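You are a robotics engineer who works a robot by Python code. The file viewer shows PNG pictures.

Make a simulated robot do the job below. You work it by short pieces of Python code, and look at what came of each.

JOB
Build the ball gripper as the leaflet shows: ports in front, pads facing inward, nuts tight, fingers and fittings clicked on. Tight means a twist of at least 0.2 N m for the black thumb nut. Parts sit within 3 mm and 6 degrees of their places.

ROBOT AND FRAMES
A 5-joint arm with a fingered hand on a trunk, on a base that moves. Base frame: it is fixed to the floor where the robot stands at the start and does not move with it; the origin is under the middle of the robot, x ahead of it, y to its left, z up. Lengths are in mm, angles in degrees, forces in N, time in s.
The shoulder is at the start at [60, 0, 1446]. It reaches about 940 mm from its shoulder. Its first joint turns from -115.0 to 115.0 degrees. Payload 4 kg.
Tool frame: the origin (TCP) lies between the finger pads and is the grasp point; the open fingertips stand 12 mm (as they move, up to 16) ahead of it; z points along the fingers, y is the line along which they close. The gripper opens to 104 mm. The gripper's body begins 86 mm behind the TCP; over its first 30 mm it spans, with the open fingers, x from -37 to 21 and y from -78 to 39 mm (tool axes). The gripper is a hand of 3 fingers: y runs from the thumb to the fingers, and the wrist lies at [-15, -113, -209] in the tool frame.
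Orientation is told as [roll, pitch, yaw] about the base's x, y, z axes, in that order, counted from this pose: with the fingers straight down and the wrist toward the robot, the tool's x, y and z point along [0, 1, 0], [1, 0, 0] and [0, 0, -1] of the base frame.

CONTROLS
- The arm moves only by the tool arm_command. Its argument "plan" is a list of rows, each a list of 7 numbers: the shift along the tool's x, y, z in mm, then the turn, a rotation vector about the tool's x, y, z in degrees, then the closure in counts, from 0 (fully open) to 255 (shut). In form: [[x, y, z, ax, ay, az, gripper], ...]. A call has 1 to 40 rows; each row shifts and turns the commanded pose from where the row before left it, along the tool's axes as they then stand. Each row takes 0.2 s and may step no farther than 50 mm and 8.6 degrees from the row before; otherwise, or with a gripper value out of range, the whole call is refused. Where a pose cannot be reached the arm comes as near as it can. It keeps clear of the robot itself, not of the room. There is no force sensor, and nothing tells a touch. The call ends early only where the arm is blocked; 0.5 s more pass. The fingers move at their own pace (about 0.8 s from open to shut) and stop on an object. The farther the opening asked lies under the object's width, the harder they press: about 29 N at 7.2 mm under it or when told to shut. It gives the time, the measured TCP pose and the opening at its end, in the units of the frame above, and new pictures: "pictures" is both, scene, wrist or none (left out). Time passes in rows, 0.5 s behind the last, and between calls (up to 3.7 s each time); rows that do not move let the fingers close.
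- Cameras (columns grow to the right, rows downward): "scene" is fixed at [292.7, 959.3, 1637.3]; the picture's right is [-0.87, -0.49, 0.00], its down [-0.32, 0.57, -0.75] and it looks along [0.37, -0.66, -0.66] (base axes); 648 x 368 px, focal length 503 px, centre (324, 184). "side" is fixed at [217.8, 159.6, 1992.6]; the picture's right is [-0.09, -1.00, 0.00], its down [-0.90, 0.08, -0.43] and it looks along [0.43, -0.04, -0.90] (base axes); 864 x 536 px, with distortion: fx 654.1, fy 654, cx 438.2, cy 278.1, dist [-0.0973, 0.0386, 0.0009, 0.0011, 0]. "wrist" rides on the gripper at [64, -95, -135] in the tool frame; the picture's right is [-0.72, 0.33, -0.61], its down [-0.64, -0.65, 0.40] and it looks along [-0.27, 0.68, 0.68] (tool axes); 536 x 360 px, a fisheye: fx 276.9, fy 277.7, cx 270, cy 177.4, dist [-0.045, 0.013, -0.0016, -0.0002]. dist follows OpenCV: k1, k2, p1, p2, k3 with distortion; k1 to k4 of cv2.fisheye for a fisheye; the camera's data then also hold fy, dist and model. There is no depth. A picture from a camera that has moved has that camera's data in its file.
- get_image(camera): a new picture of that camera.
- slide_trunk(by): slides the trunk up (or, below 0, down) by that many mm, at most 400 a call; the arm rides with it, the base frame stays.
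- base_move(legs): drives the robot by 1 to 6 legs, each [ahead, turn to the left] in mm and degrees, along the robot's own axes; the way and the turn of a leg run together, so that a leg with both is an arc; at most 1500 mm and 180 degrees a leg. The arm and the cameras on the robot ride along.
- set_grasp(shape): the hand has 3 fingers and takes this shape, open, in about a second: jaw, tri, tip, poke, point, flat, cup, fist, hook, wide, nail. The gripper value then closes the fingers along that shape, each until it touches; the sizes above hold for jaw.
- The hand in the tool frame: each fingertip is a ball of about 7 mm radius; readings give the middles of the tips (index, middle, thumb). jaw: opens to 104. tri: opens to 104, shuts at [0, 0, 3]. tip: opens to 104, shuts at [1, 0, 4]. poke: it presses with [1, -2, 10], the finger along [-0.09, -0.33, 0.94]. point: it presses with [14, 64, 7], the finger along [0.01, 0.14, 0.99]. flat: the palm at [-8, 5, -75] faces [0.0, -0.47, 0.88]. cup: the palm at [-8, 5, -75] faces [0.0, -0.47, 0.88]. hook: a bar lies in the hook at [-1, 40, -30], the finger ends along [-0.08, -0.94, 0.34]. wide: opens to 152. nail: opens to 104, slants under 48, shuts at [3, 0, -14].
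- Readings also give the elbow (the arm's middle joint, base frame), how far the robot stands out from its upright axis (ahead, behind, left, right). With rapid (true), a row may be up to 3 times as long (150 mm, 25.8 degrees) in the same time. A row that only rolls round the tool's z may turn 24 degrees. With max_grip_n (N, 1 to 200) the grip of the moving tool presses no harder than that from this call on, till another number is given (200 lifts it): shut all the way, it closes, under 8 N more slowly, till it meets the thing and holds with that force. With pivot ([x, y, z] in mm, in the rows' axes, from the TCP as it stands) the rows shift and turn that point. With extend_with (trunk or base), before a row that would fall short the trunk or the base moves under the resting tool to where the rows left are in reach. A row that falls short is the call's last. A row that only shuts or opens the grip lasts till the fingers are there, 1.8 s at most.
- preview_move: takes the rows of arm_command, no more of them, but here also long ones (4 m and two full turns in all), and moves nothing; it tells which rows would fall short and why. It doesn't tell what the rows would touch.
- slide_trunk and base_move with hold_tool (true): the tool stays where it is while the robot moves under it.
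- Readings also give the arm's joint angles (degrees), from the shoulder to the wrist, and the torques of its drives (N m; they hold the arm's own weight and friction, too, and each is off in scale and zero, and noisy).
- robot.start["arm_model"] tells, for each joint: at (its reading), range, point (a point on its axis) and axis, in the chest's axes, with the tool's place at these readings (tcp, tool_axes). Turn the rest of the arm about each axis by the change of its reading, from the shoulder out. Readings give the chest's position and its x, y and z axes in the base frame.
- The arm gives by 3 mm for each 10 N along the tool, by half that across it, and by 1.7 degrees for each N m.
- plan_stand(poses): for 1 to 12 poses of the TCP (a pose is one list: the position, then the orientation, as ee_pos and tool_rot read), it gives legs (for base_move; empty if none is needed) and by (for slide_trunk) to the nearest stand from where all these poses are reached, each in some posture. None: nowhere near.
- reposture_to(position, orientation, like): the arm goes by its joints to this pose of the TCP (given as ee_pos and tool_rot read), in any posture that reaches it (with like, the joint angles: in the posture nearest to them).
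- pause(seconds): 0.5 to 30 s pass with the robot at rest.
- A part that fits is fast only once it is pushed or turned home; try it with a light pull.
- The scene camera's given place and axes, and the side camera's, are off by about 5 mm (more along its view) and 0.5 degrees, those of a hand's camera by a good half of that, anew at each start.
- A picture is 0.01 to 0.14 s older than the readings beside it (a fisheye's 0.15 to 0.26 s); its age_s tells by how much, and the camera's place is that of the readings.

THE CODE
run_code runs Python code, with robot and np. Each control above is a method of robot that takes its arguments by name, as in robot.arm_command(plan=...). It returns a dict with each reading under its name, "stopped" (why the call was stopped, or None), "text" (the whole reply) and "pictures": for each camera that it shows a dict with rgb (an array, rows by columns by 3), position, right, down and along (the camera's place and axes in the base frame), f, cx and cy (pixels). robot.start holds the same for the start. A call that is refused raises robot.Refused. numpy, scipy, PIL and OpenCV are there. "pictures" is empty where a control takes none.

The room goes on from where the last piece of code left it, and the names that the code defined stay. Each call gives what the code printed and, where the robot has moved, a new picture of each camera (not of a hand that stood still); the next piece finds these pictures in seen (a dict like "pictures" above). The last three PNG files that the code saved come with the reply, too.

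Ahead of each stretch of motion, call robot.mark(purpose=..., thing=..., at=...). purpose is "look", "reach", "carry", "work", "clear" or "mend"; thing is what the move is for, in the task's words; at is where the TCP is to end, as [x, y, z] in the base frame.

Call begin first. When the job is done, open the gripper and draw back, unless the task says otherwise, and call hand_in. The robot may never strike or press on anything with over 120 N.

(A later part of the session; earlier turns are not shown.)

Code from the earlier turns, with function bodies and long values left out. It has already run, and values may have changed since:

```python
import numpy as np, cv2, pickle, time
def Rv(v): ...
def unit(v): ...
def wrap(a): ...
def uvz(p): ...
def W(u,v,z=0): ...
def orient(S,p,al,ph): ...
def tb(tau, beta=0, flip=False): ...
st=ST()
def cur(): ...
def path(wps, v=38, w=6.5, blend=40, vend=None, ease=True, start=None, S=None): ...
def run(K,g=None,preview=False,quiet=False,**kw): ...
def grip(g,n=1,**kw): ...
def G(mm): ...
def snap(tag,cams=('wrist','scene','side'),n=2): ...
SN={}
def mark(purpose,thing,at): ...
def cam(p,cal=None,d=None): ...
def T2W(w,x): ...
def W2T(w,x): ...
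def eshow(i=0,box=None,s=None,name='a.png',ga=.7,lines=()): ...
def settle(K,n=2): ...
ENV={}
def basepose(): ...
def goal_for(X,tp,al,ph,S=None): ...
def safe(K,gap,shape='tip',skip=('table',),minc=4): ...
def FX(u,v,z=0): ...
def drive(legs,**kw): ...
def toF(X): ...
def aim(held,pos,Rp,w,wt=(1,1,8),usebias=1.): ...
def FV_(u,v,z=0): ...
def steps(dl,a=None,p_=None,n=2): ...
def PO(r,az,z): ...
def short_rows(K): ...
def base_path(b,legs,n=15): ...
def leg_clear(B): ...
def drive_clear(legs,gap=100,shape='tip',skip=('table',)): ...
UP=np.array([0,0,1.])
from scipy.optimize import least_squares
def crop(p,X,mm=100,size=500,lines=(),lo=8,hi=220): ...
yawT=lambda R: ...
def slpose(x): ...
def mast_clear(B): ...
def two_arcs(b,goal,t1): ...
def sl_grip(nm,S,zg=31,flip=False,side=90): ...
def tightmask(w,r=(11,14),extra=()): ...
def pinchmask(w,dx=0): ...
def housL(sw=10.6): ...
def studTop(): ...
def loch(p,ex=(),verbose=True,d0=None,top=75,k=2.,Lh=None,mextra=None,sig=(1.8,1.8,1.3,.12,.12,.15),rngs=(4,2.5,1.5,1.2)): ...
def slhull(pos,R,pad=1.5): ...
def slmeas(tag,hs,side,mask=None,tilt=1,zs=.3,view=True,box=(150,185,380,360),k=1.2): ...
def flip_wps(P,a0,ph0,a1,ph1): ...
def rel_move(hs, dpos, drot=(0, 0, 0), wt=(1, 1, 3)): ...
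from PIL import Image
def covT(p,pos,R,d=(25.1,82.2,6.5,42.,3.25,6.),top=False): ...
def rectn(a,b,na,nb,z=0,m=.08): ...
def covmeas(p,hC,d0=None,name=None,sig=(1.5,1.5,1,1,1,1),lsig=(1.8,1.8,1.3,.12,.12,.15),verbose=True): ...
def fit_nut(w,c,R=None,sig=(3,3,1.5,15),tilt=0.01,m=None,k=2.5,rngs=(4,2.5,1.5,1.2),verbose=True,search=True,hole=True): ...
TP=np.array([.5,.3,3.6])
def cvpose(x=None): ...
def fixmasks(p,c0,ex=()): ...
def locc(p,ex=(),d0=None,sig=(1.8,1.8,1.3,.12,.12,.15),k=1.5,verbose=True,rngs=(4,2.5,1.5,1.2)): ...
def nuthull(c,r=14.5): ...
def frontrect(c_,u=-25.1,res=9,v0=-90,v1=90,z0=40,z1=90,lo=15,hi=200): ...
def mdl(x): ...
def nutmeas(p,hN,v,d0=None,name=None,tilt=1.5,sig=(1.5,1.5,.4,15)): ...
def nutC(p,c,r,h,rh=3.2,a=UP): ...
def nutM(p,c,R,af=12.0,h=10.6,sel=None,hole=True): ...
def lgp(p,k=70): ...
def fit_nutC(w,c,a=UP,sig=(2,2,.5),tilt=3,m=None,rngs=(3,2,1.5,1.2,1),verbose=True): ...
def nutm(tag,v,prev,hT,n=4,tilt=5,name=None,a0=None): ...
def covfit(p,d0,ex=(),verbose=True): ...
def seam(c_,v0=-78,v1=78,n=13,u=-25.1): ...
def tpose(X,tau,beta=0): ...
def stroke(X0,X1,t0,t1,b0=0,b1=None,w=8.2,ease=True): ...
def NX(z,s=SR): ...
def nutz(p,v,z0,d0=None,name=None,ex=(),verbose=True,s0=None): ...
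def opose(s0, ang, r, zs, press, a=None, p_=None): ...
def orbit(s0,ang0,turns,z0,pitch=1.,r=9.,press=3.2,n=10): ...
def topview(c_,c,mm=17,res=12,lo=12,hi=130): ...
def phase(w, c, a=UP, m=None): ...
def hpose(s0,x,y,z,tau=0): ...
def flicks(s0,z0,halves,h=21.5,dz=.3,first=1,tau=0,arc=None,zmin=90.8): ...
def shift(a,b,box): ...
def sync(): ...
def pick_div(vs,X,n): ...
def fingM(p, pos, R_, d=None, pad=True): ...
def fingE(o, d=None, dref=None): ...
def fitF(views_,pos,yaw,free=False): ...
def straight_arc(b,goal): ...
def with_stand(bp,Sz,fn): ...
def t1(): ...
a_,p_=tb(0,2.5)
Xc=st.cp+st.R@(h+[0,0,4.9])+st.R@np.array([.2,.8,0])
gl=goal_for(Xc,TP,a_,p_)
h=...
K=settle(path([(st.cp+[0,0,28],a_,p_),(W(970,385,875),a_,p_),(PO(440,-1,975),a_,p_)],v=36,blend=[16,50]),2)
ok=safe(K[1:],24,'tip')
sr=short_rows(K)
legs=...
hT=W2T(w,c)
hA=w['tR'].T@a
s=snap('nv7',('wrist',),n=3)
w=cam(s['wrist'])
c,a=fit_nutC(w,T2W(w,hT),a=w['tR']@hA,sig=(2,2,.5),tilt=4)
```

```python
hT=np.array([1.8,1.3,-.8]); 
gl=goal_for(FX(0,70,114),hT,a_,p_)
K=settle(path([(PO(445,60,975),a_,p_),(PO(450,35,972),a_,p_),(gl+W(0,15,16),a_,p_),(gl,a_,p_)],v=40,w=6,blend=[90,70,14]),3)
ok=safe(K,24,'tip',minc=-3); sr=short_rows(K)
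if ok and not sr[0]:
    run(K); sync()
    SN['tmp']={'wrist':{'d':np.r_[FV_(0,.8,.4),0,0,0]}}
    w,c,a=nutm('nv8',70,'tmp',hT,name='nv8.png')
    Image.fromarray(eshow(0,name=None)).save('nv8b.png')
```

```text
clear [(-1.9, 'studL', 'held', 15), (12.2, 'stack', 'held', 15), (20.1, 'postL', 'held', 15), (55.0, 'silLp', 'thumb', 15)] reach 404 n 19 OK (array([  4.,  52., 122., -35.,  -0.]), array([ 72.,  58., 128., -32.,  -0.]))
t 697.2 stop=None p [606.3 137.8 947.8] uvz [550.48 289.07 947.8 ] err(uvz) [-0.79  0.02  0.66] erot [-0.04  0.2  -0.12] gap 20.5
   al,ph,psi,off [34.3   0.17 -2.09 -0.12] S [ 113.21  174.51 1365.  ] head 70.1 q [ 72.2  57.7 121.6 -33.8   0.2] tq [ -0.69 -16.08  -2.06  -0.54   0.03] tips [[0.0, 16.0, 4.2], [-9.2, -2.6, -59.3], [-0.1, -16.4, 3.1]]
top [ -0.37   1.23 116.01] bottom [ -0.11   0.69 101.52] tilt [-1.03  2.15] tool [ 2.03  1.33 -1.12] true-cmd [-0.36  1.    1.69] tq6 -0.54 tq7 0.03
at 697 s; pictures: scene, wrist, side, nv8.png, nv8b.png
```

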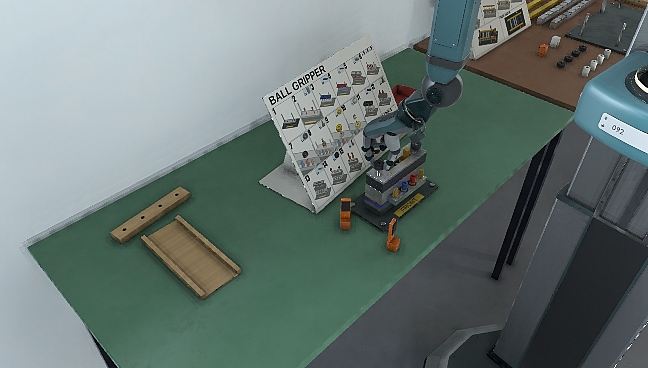

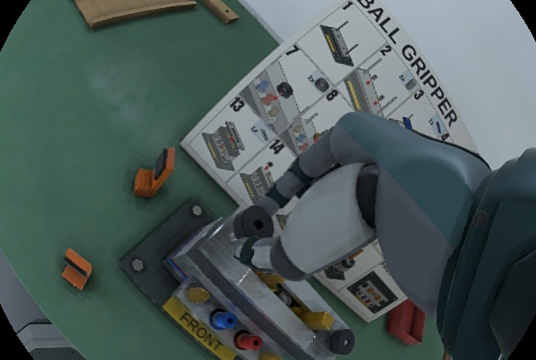

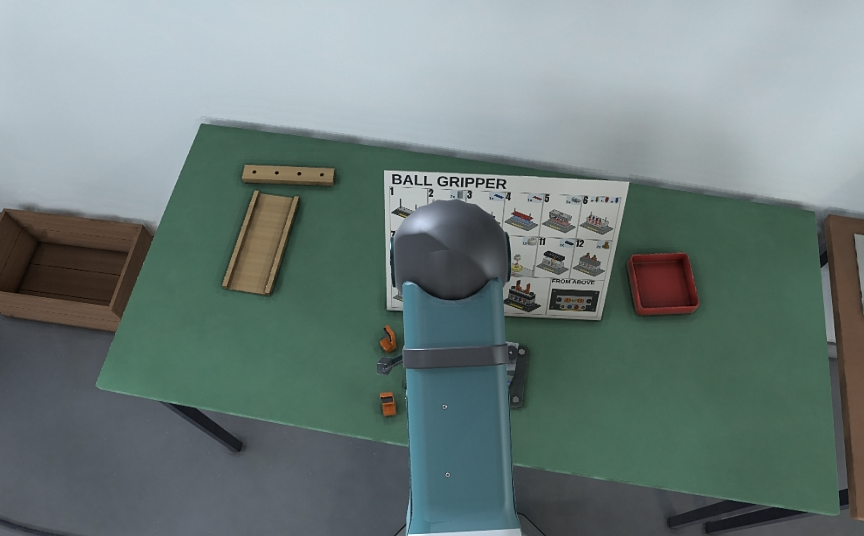

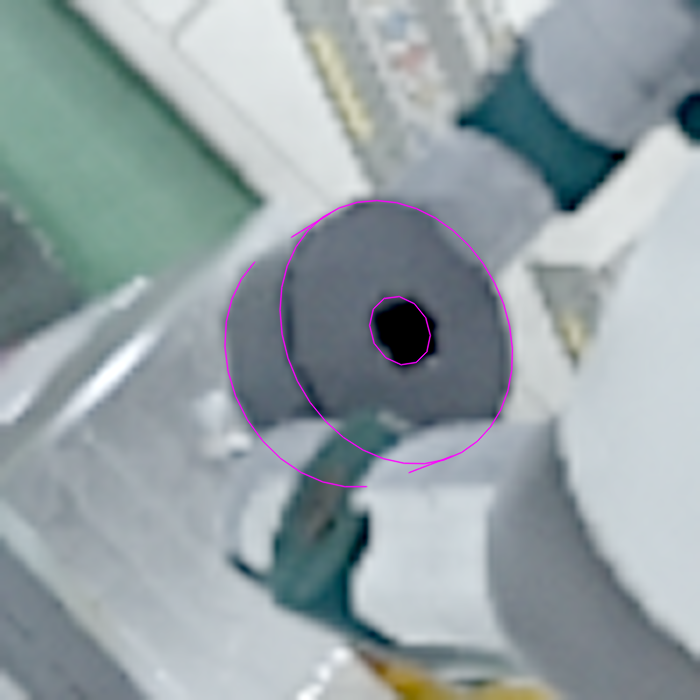

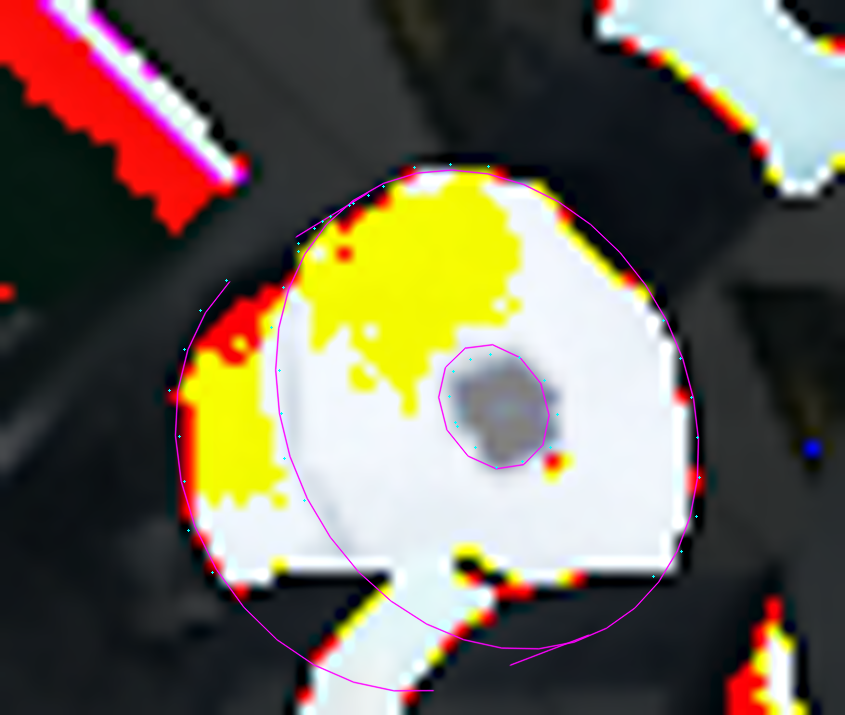

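```python
_fixmasks=fixmasks
def fixmasks(p,c0,ex=()): return _fixmasks(p,c0,list(ex)+[nuthull(FX(0,-70.3,95.5),14)])
p=SN['nv8']['wrist']; w=locc(p,[nuthull(c)],d0=p['d']); Image.fromarray(np.hstack([eshow(0,name=None,s=3,box=(100,180,380,360)),eshow(1,name=None,s=3,box=(100,180,380,360))])).save('nv9.png')
c,a=fit_nutC(w,T2W(w,hT),sig=(2,2,.5),tilt=4)
SLs=np.array([0.05,69.65])
def upR(a): 
    v=np.cross(UP,a); return Rv(v/np.linalg.norm(v)*np.arcsin(np.linalg.norm(v)))
hN=(W2T(w,c),w['tR'].T@upR(unit(.7*a+.3*UP)))
gl,a2,p2=aim(hN,FX(*SLs,110.3),np.eye(3),w,wt=(1,1,1e-4),usebias=.8)
run(settle(path([(gl,a2,p2)],v=4),3))
w,c,a=nutm('nv10',70,'nv8',hT,name='nv10.png')
```

```text
efit [ 0.39  0.66  1.27  0.25 -0.24  0.27] sd [0.18 0.16 0.3  0.07 0.06 0.06] n 159 med|e| 0.15
nutC top F [ -0.53  70.97 116.18] tilt [-1.14  1.96  0.  ] tool [ 2.    1.39 -1.04] sd [0.34 0.2  0.44 1.09 1.45] n 48
aim: move [ 0.36 -1.1  -5.53] al,ph 34.0682051083533 2.7019128674111075 rest rot [-0.    0.   -2.49]
t 698.7 stop=None p [607.8 136.9 942. ] uvz [552.16 288.58 942.  ] err(uvz) [0.54 0.64 0.39] erot [-0.02  0.04  0.08] gap 20.5
   al,ph,psi,off [34.03  2.67 -2.47  0.  ] S [ 113.09  174.58 1365.  ] head 70.1 q [ 72.5  58.7 120.9 -33.5   2.8] tq [ -0.36 -15.72  -2.    -0.62   0.03] tips [[0.0, 16.0, 4.2], [-9.2, -2.6, -59.3], [-0.5, -16.5, 2.5]]
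top [ -0.09   0.12 111.22] bottom [ 0.04 -0.09 96.73] tilt [-0.5   0.83] tool [ 1.99  1.45 -1.04] true-cmd [-0.66  1.07  2.47] tq6 -0.62 tq7 0.03
at 699 s; pictures: scene, wrist, side, nv9.png, nv10.png
```

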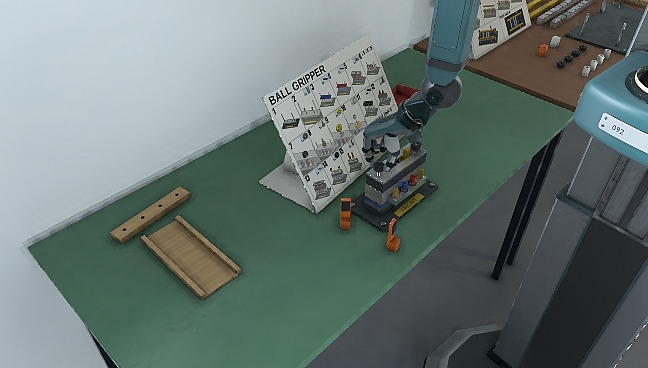

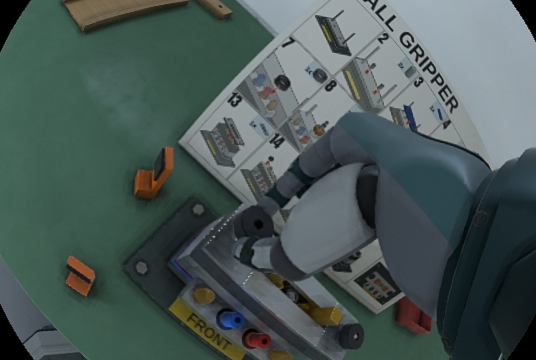

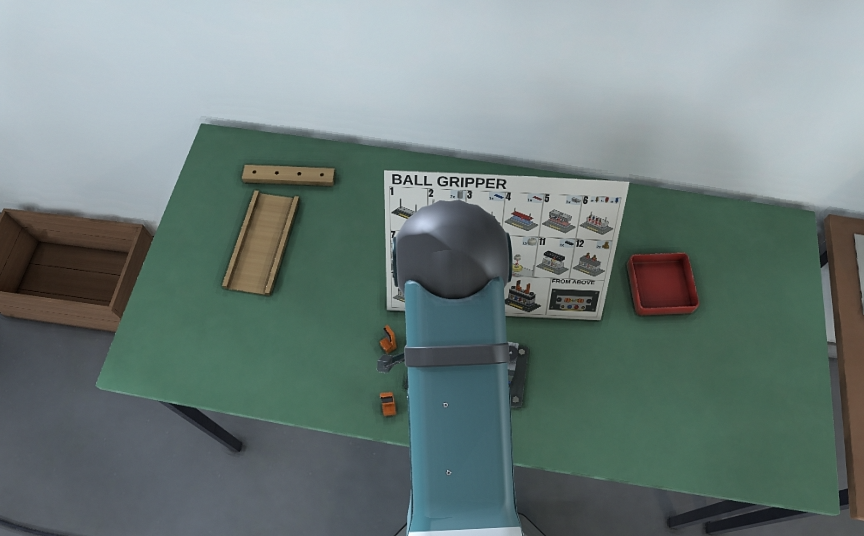

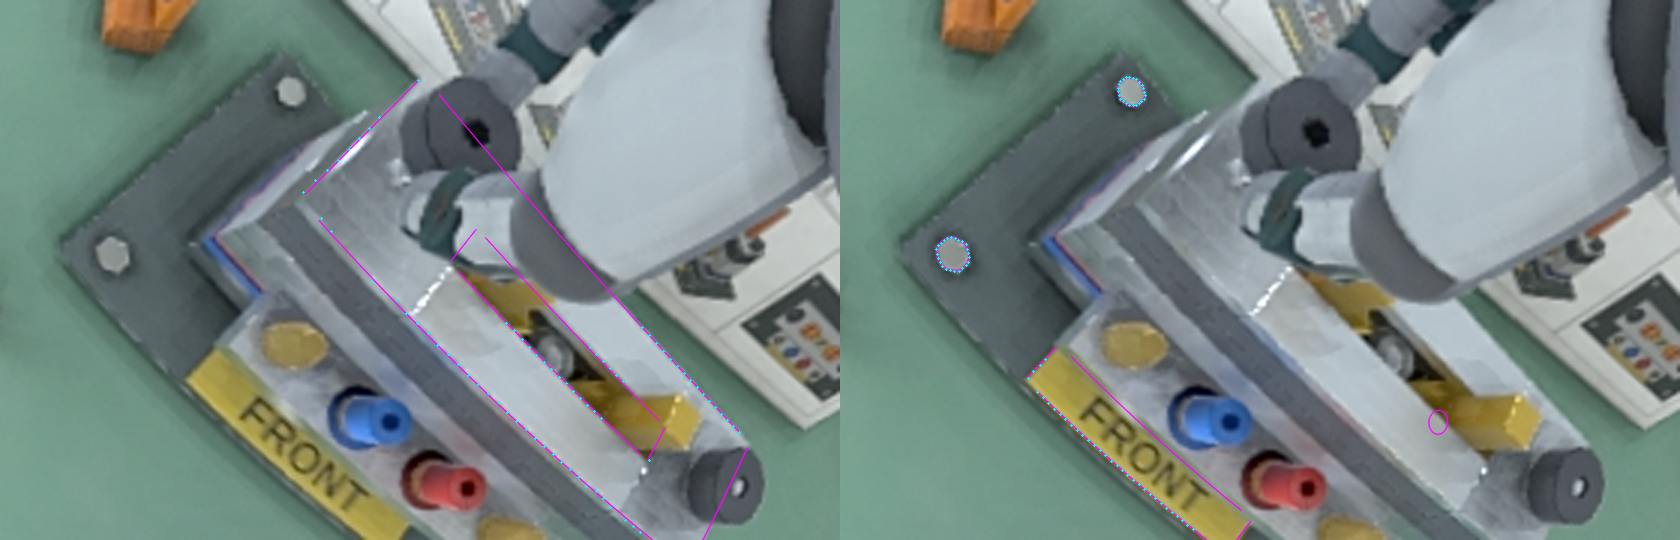

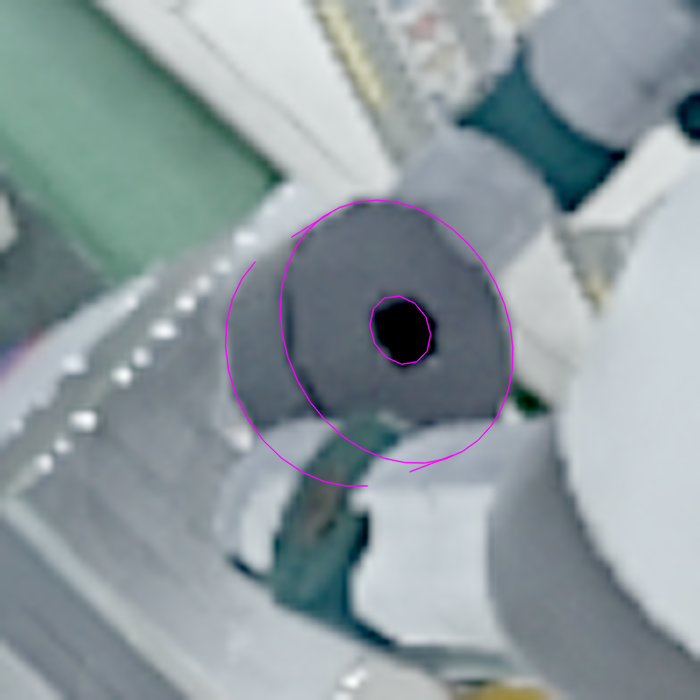

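```python
run(steps([(0,-.2,-2),(0,-.2,-4),(0,-.2,-5.8)],n=2))
if st.tq[5]<-.4 and (st.p-st.cp)[2]<2.2:
    run(steps([(0,0,-2.5),(0,0,-4.5),(0,0,-6)],n=2))
sync()
w,c,a=nutm('nv11',70,'nv10',hT,name='nv11.png')
```

```text
t 699.8 stop=None p [606.3 136.3 935.1] uvz [550.87 287.62 935.1 ] err(uvz) [-0.76 -0.13 -0.71] erot [-0.01  0.04  0.11] gap 20.5
   al,ph,psi,off [34.03  2.59 -2.56  0.06] S [ 113.11  174.48 1365.  ] head 70.1 q [ 72.7  59.8 120.2 -34.1   2.6] tq [ -0.22 -15.37  -1.94  -0.55   0.06] tips [[0.0, 16.0, 4.2], [-9.2, -2.6, -59.3], [-0.5, -16.5, 2.5]]
t 700.9 stop=None p [606.5 137.5 931.3] uvz [550.75 288.83 931.3 ] err(uvz) [-0.87  1.08  1.49] erot [ 0.09 -0.04  0.1 ] gap 20.4
   al,ph,psi,off [34.13  2.8  -2.39  0.04] S [ 113.27  174.31 1365.01] head 70.1 q [ 72.5  60.7 119.7 -34.5   2.8] tq [ -1.38 -15.64  -1.09  -0.28   0.09] tips [[0.0, 16.0, 4.2], [-9.2, -2.6, -59.3], [0.1, -16.7, 3.3]]
top [ 0.18 -0.16 99.48] bottom [ 0.84 -0.79 85.01] tilt [-2.6  2.5] tool [ 2.16  1.31 -0.81] true-cmd [-0.22  0.85  2.75] tq6 -0.28 tq7 0.09
at 701 s; pictures: scene, wrist, side, nv11.png
```

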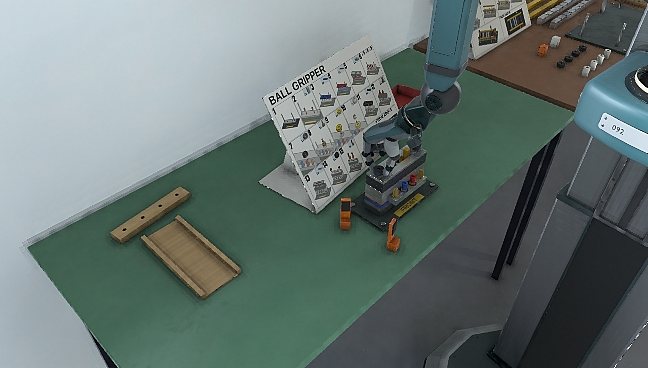

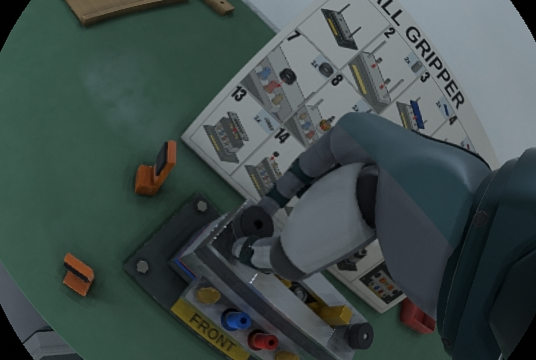

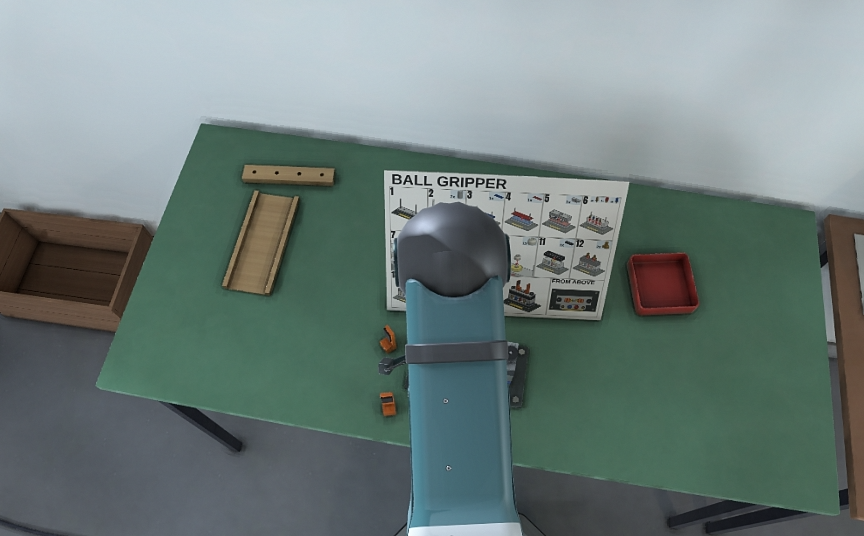

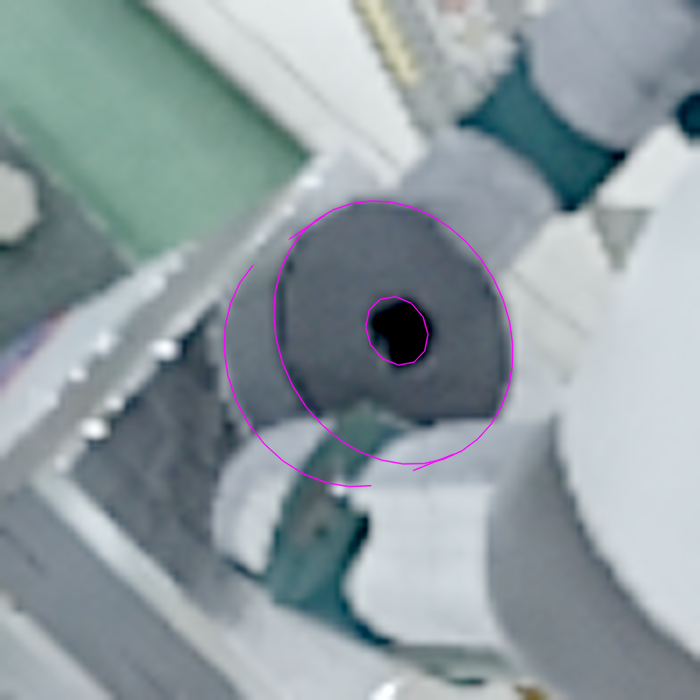

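```python
HELD=None; ENV.pop('studL',None)
mark('work','black thumb nut',FX(0,70,98))
k=cur(); R_=orient(st.S,k[:3],k[3],k[4])[0]; X0=k[:3]+R_@TP; print(toF(X0))
BIAS=np.array([-.5,.4,1.3])
K=stroke(X0,NX(93.6,SLs),2,42,2.9,0)
K=settle(np.vstack([K,[tpose(NX(95.6,SLs),42)],[tpose(NX(98,SLs),42)]]),2)
if safe(K,24,'tip',minc=1) and not short_rows(K)[0]:
    run(K); sync()
    s=snap('nv12',('wrist',),n=4); w,c=nutz(s['wrist'],70,100,name='nv12.png'); print(phase(w,c))
```

```text
[-0.54 67.26 92.33]
clear [(1.5, 'stack', 'index', 0), (6.2, 'postL', 'index', 8), (36.0, 'postR', 'middle', 8), (38.6, 'silLp', 'thumb', 0)] reach 412 n 13 OK (array([ 73.,  61., 120., -71.,   8.]), array([ 75.,  74., 124., -35.,  56.]))
t 703.6 stop=None p [604.9 136.8 931.1] uvz [549.39 287.74 931.1 ] err(uvz) [-1.62 -0.4  -1.82] erot [-0.01  0.36 -0.09] gap 19.8
   al,ph,psi,off [53.24 56.31 -5.15 -0.01] S [ 113.3   174.53 1364.9 ] head 70.1 q [ 75.3  73.4 124.1 -70.7  56.4] tq [ -0.55 -18.86  -2.5   -2.53   0.34] tips [[0.0, 16.0, 4.2], [-9.2, -2.6, -59.3], [-0.7, -17.7, 3.1]]
nut top [-0.01 -0.29 99.17] sd [0.29 0.15 0.42] tilt [-0.03 -1.38] tool [3.17 1.12 0.9 ] pinch F [-0.82 -0.01 95.38] true-cmd [-1.36  0.75 -1.31] nl 0
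(np.float64(26.4), np.float64(0.211), 84, 0.199)
at 704 s; pictures: scene, wrist, side, nv12.png
```

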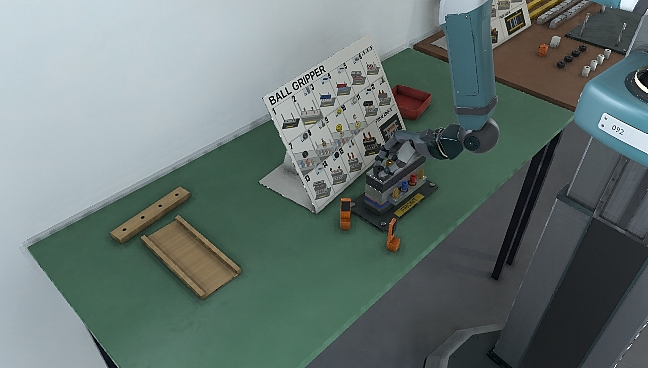

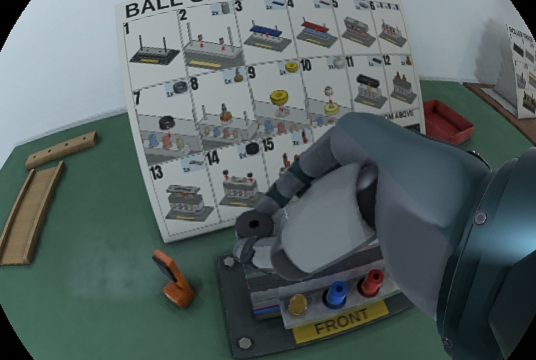

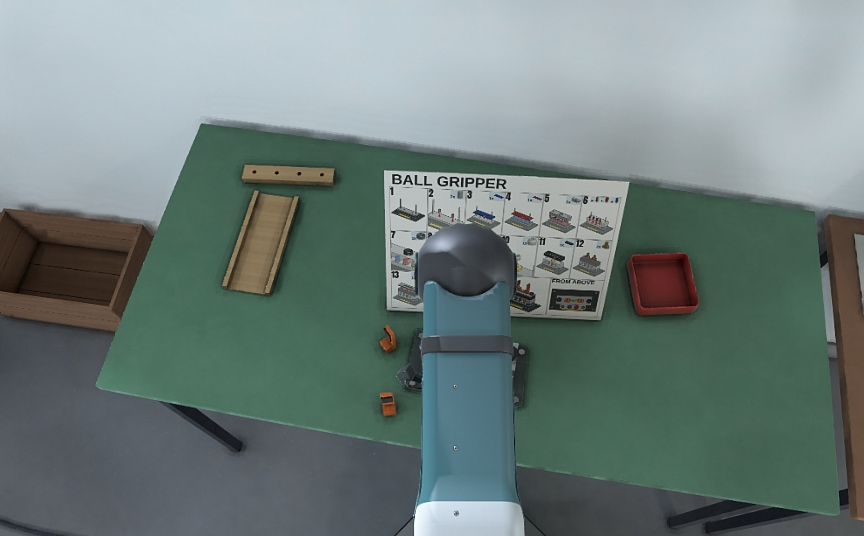

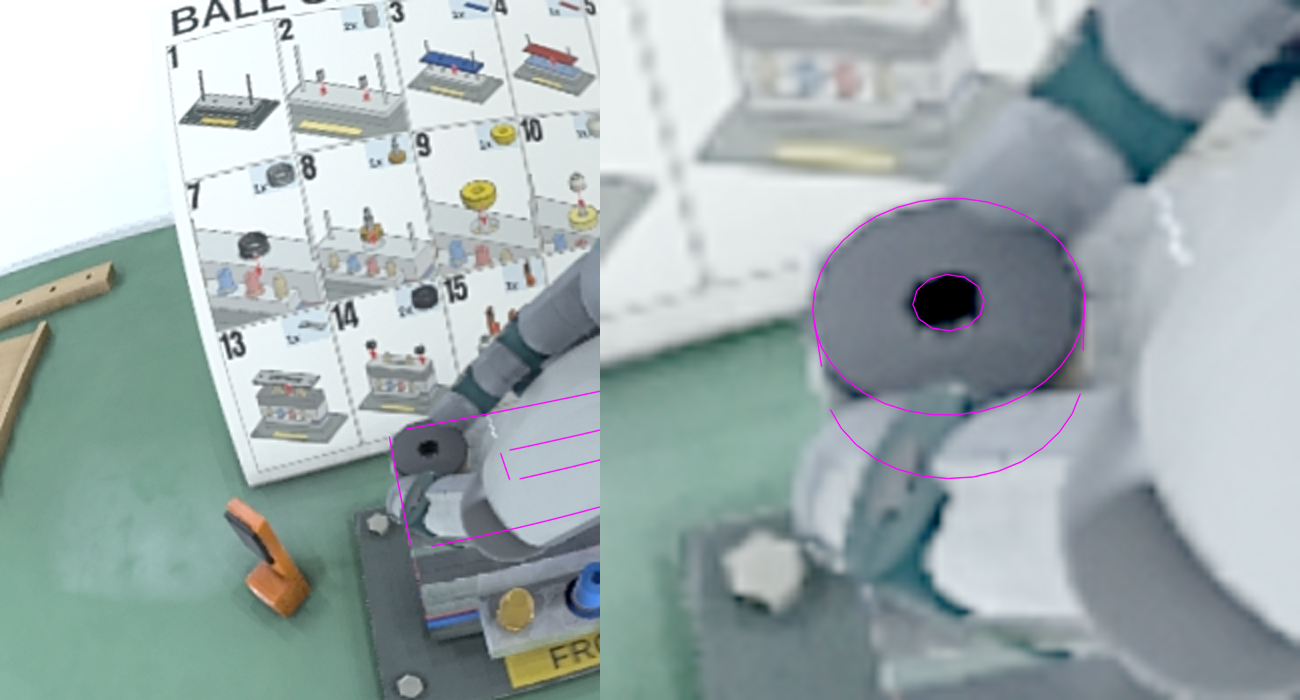

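```python
BO=np.array([-.2,.8,1.2])
K=np.vstack([[tpose(NX(95,SLs),42)]*2,stroke(NX(94.6,SLs),FX(SLs[0]-BO[0],SLs[1]-BO[1],94.3-BO[2])+FV_(-1,6,0),42,0),[hpose(SLs,16,0,94.2)]])
gs=[255]+[G(33)]*(len(K)-2)+[G(29)]
K1=np.vstack([flicks(SLs,94.2,5,first=1,dz=.26,zmin=91.4),[hpose(SLs,-17,0,92.9)]*3])
if safe(K,33,'tip',minc=1) and safe(K1,29,'tip',minc=1):
    run(K,g=gs,quiet=True); sync()
    run(K1,g=G(29)); sync()
    s=snap('nv13',('wrist',),n=4); w,c=nutz(s['wrist'],70,98,name='nv13.png'); print(phase(w,c))
    c,a=fit_nutC(w,FX(*SLs,98),sig=(.05,.05,3),tilt=.1)
```

```text
clear [(3.1, 'stack', 'thumb', 3), (8.1, 'postL', 'index', 0), (36.9, 'postR', 'middle', 0), (38.3, 'silLp', 'thumb', 10)] reach 409 n 12 OK (array([ 70.,  61., 121., -71.,  -0.]), array([ 75.,  74., 124., -39.,  56.]))
clear [(1.8, 'stack', 'index', 34), (4.1, 'postL', 'thumb', 7), (34.2, 'silLp', 'thumb', 34), (40.7, 'bluep', 'thumb', 34)] reach 421 n 38 OK (array([ 70.,  61., 118., -41.,  -0.]), array([ 75.,  62., 123., -37.,  -0.]))
re-anchored [-0.28  0.81  0.22]
t 714.8 stop=None p [607.3 122.4 930.7] uvz [555.41 274.44 930.7 ] err(uvz) [-1.34  1.45  1.52] erot [-0.02  0.1   0.  ] gap 26.3
   al,ph,psi,off [36.9   0.24 -4.01 -0.18] S [ 112.92  174.43 1365.  ] head 70.1 q [ 74.3  61.3 120.8 -39.2   0.1] tq [ -0.35 -16.02  -1.66  -0.69   0.03] tips [[0.3, 21.1, 4.0], [-8.5, -4.0, -46.0], [-0.5, -21.4, 2.8]]
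re-anchored [ 0.28 -0.71  1.75]
nut top [ 0.13  0.24 98.21] sd [0.24 0.15 0.37] tilt [ 0.77 -0.6 ] tool [17.61  0.16 -0.06] pinch F [  3.41 -16.56  94.59] true-cmd [-1.64  1.72  1.14] nl 65
(np.float64(17.7), np.float64(0.162), 131, 0.128)
nutC top F [ 0.09 69.77 98.06] tilt [0.02 0.01 0.  ] tool [17.16  0.04  0.08] sd [0.05 0.04 0.13 0.1  0.1 ] n 72
at 715 s; pictures: scene, wrist, side, nv13.png
```

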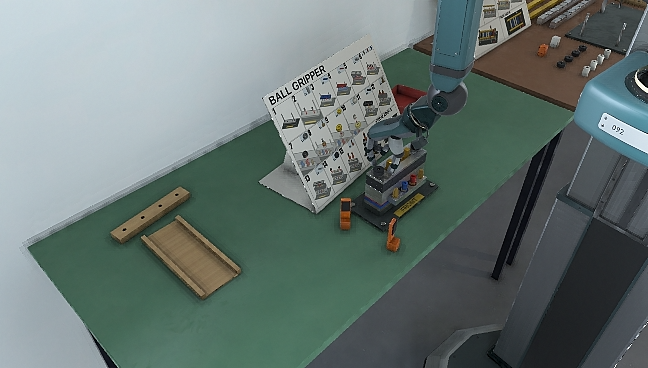

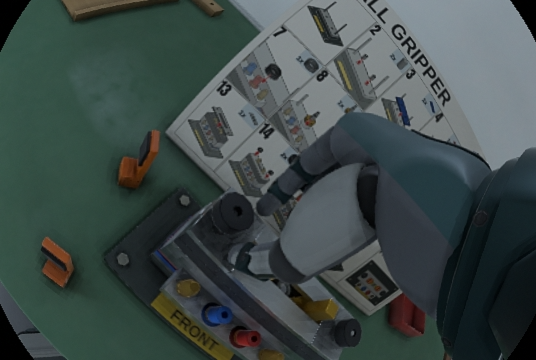

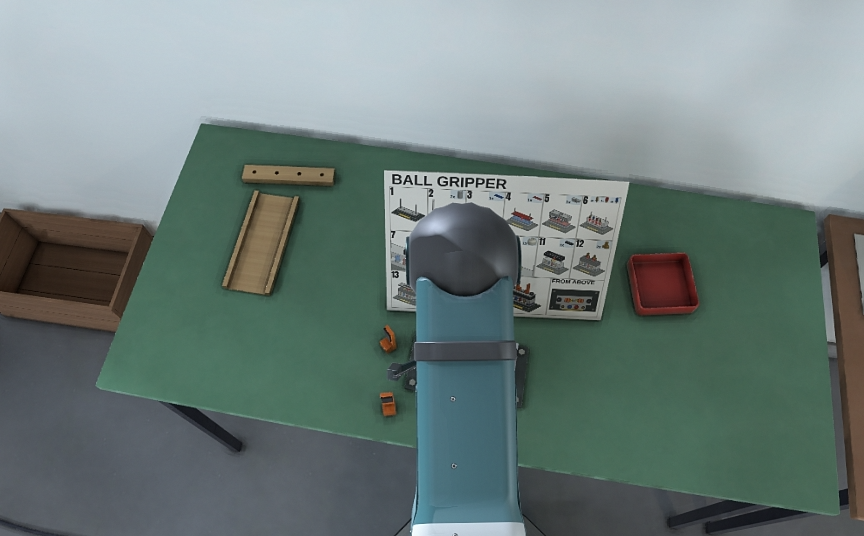

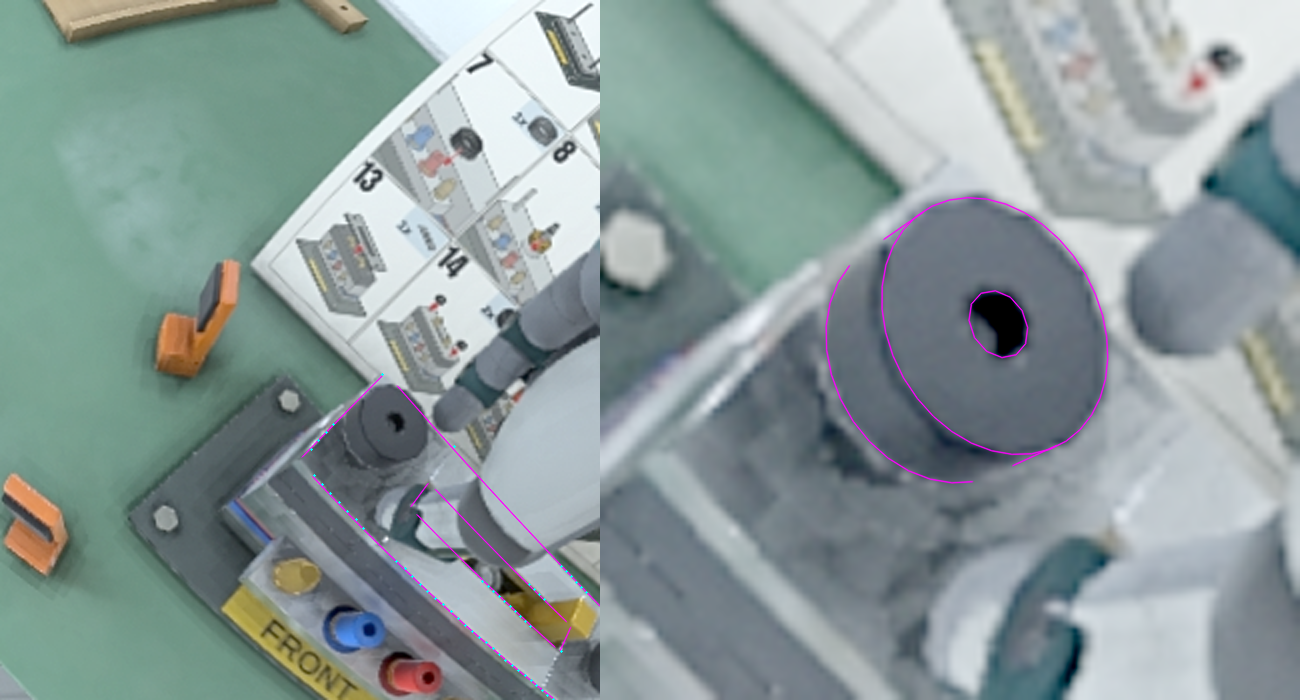

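```python
BO=np.array([-.6,.9,1.3])
K1=np.vstack([flicks(SLs,92.7,5,first=-1,dz=.4,zmin=91.),[hpose(SLs,17,0,91.2)]])
run(K1,g=G(29),quiet=True); sync()
K1=np.vstack([flicks(SLs,91.7,5,first=1,dz=.2,zmin=91.1),[hpose(SLs,-17,0,91.4)]*3])
run(K1,g=G(29)); sync()
s=snap('nv14',('wrist',),n=4); w,c=nutz(s['wrist'],70,96,name='nv14.png',d0=SN['nv13']['wrist']['d']); print(phase(w,c))
c,a=fit_nutC(w,FX(*SLs,96),sig=(.05,.05,3),tilt=.1)
```

```text
re-anchored [ 0.58 -0.23 -0.98]
t 730.1 stop=None p [608.  121.6 927.7] uvz [556.29 273.85 927.7 ] err(uvz) [-0.85  0.96  0.12] erot [-0.02  0.1   0.22] gap 30.7
   al,ph,psi,off [36.9  -0.08 -4.2   0.06] S [ 112.92  174.43 1365.01] head 70.1 q [ 74.3  61.9 120.4 -39.2   0. ] tq [ -0.48 -15.67  -1.58  -0.68   0.02] tips [[0.3, 21.1, 3.9], [-8.5, -4.0, -46.0], [0.4, -22.1, 2.8]]
nut top [-0.07  0.4  95.99] sd [0.25 0.16 0.37] tilt [ 0.53 -0.38] tool [16.92  0.28 -1.49] pinch F [  3.   -15.75  90.98] true-cmd [-2.15  1.92  0.88] nl 63
(np.float64(16.7), np.float64(0.123), 124, 0.145)
nutC top F [ 0.08 69.75 95.54] tilt [0.01 0.01 0.  ] tool [16.26  0.3  -1.03] sd [0.05 0.04 0.12 0.1  0.1 ] n 72
at 730 s; pictures: scene, wrist, side, nv14.png
```

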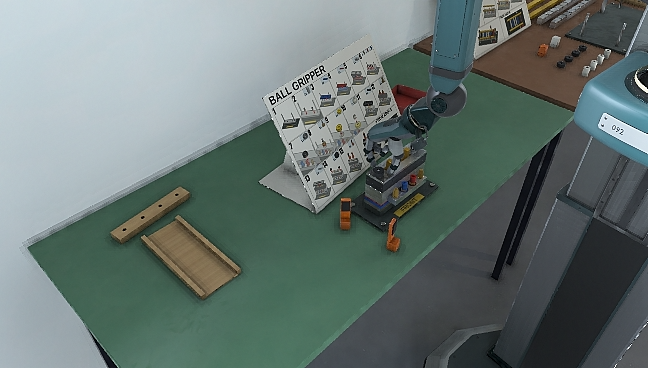

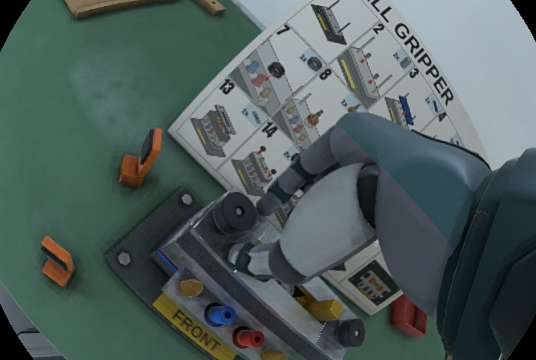

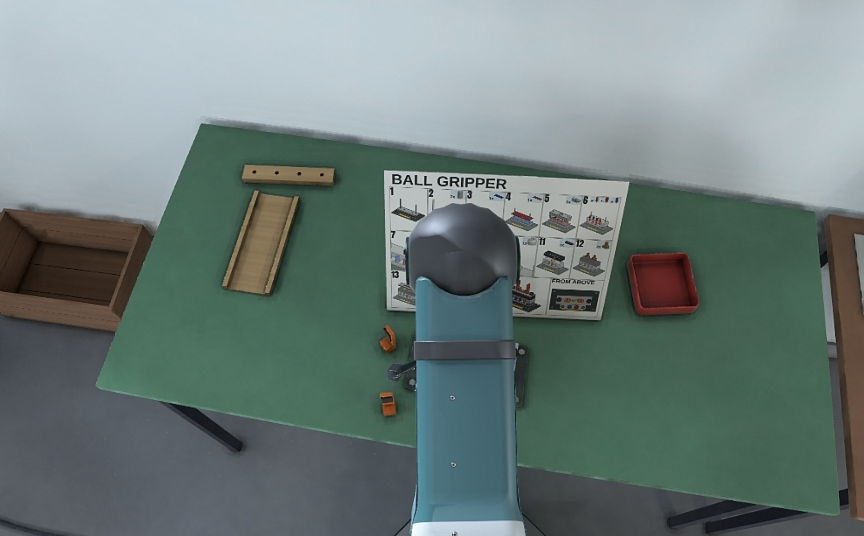

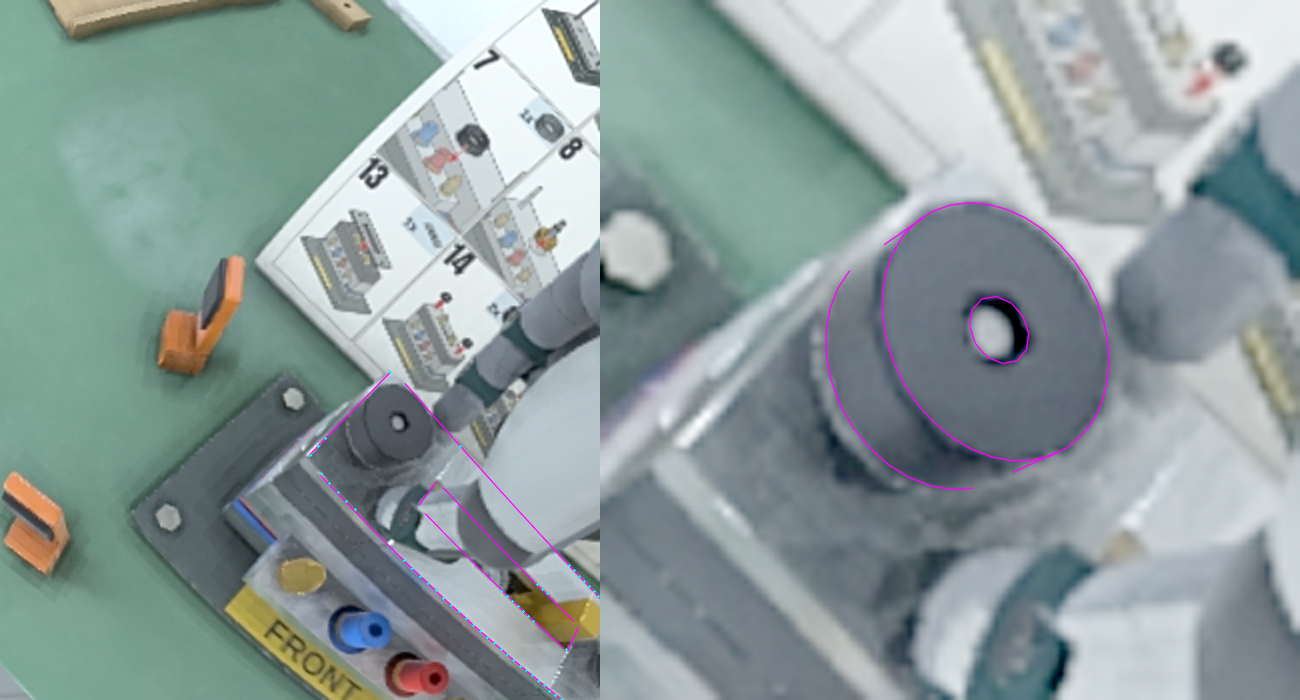

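```python
BIAS=np.array([-.6,.6,.8])
K1=np.vstack([flicks(SLs,91.4,2,first=-1,dz=0,zmin=91.3),[hpose(SLs,-17,0,91.5)]])
run(K1,g=G(29),quiet=True); sync()
K=np.vstack([[hpose(SLs,-8,0,92.2)],settle(stroke(NX(91.8,SLs),NX(91.3,SLs),0,-40),3)])
if safe(K,33,'tip',minc=.3) and not short_rows(K)[0]:
    run(K,g=G(33)); sync()
    s=snap('nv15',('wrist',),n=5); w,c=nutz(s['wrist'],70,95.3,name='nv15.png'); print(phase(w,c),st.tq)
```

```text
re-anchored [ 0.45 -0.54  0.78]
clear [(1.0, 'stack', 'thumb', 0), (4.0, 'postL', 'thumb', 9), (35.3, 'silLp', 'thumb', 0), (45.9, 'bluep', 'thumb', 7)] reach 410 n 13 OK (array([ 68.,  62., 120., -65., -54.]), array([ 73.,  69., 124., -39.,  -0.]))
t 736.2 stop=None p [608.7 139.6 928.2] uvz [552.34 291.42 928.2 ] err(uvz) [1.31 0.51 0.74] erot [0.05 0.08 0.05] gap 35.1
   al,ph,psi,off [ 52.22 -54.36   2.43   0.13] S [ 113.09  174.58 1365.  ] head 70.1 q [ 67.6  69.2 123.8 -65.2 -54.4] tq [ -0.47 -14.89  -0.83  -0.71   0.06] tips [[0.3, 24.9, 4.0], [-8.5, -4.0, -46.0], [0.3, -24.7, 2.6]]
nut top [-0.08  0.04 95.19] sd [0.34 0.11 0.15] tilt [-0.92  1.47] tool [-1.2  -0.01  0.88] pinch F [ 0.46  0.07 92.02] true-cmd [-0.19  1.01  1.52] nl 69
(np.float64(25.9), np.float64(0.302), 65, 0.166) [ -0.47 -14.89   0.42  -0.83   0.18  -0.71   0.06]
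at 736 s; pictures: scene, wrist, side, nv15.png
```

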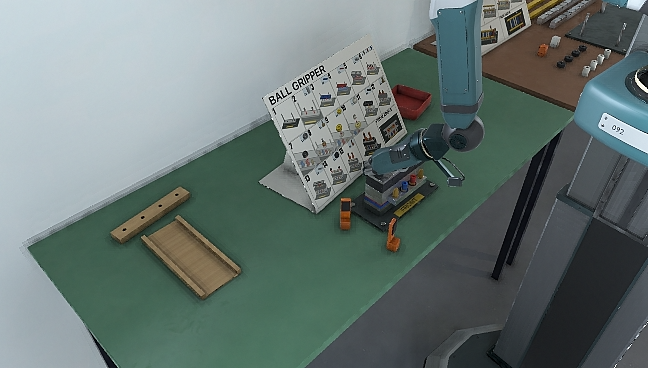

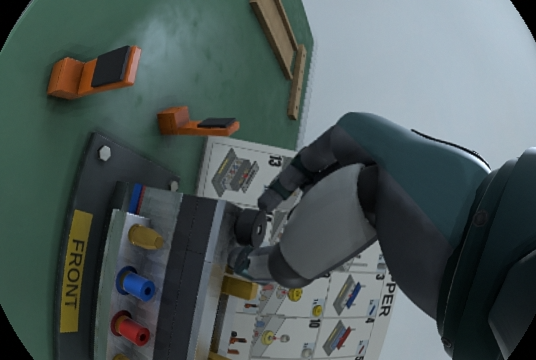

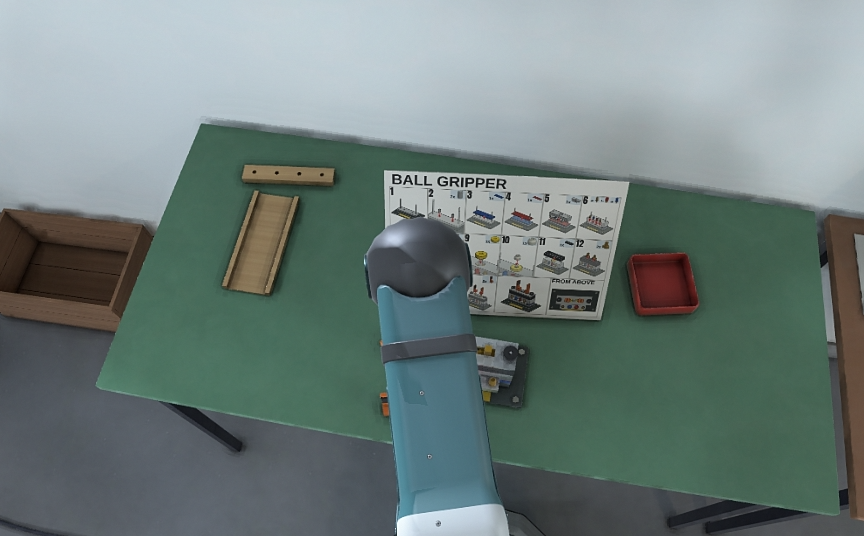

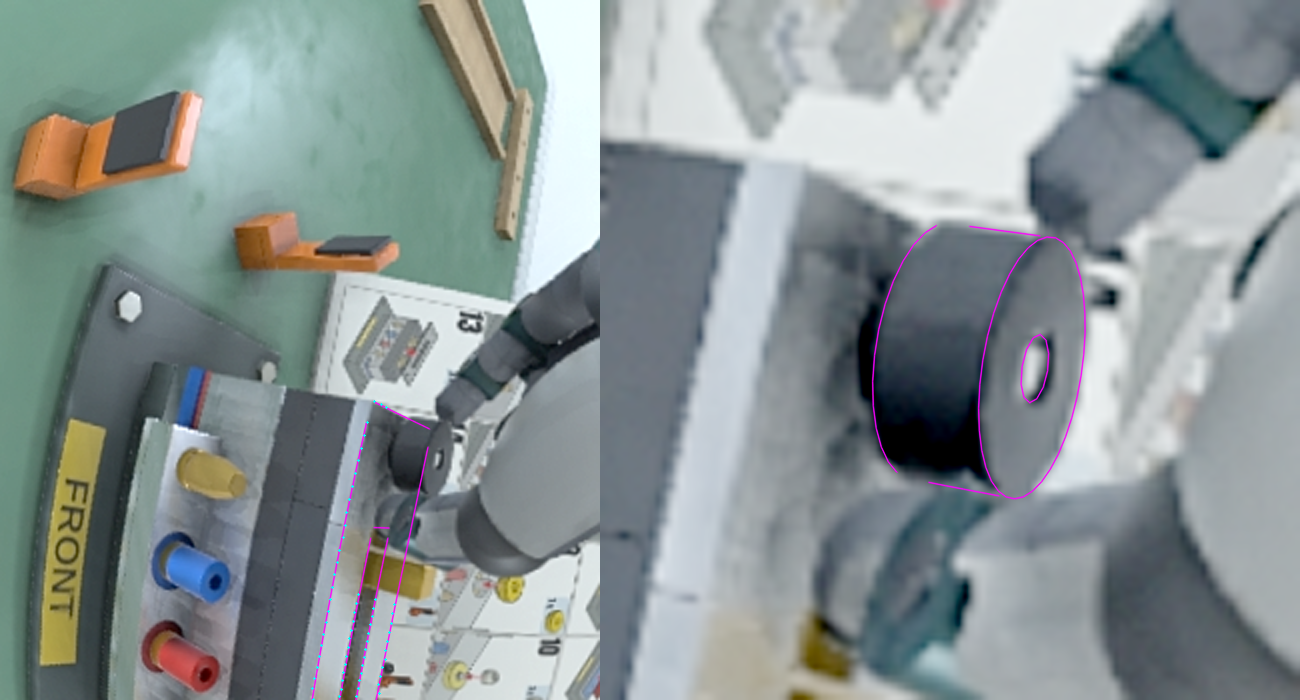

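```python
BIAS=np.array([-.3,.7,1.2])
k0=tpose(NX(90.2,SLs),-40,-2)
run(np.array([k0]*3),g=255,max_grip_n=200); print(st.tq)
run(settle(stroke(NX(90.2,SLs),NX(90.2,SLs),-40,0,-2,w=7),3)); print(st.tq); sync()
s=snap('nv16',('wrist',),n=5); w,c=nutz(s['wrist'],70,95.3,name='nv16.png'); print(phase(w,c))
```

```text
t 737.3 stop=None p [608.8 140.5 926.2] uvz [552.2  292.32 926.2 ] err(uvz) [1.52 1.56 0.25] erot [-0.03  0.14 -0.05] gap 22.5
   al,ph,psi,off [ 53.67 -52.56   2.59  -0.22] S [ 113.19  174.6  1364.99] head 70.1 q [ 67.7  70.3 123.7 -67.7 -52.8] tq [ -0.43 -14.36  -0.49  -0.76   0.06] tips [[0.4, 16.2, 4.6], [-9.1, -4.2, -48.0], [-0.3, -18.2, 1.6]]
[ -0.43 -14.36   0.46  -0.49   0.15  -0.76   0.06]
t 740.0 stop=None p [608.1 138.9 927. ] uvz [551.94 290.59 927.  ] err(uvz) [-0.28  1.13  0.53] erot [-0.16  0.27  0.15] gap 17.6
   al,ph,psi,off [38.7  -0.04 -1.98 -0.09] S [ 113.12  174.79 1364.99] head 70.1 q [ 72.2  62.7 121.  -42.6  -0.1] tq [  0.12 -15.18  -1.09  -0.54   0.05] tips [[0.4, 15.2, 4.2], [-7.9, -3.6, -57.5], [-1.2, -16.6, 1.7]]
[  0.12 -15.18   0.42  -1.09   0.15  -0.54   0.05]
re-anchored [-0.29  0.92  0.17]
nut top [ 0.29  0.42 95.5 ] sd [0.29 0.19 0.38] tilt [1.51 0.9 ] tool [ 0.22  0.98 -1.63] pinch F [-0.27  0.55 90.25] true-cmd [-0.32  0.7   1.07] nl 67
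(np.float64(19.7), np.float64(0.174), 60, 0.148)
at 740 s; pictures: scene, wrist, side, nv16.png
```

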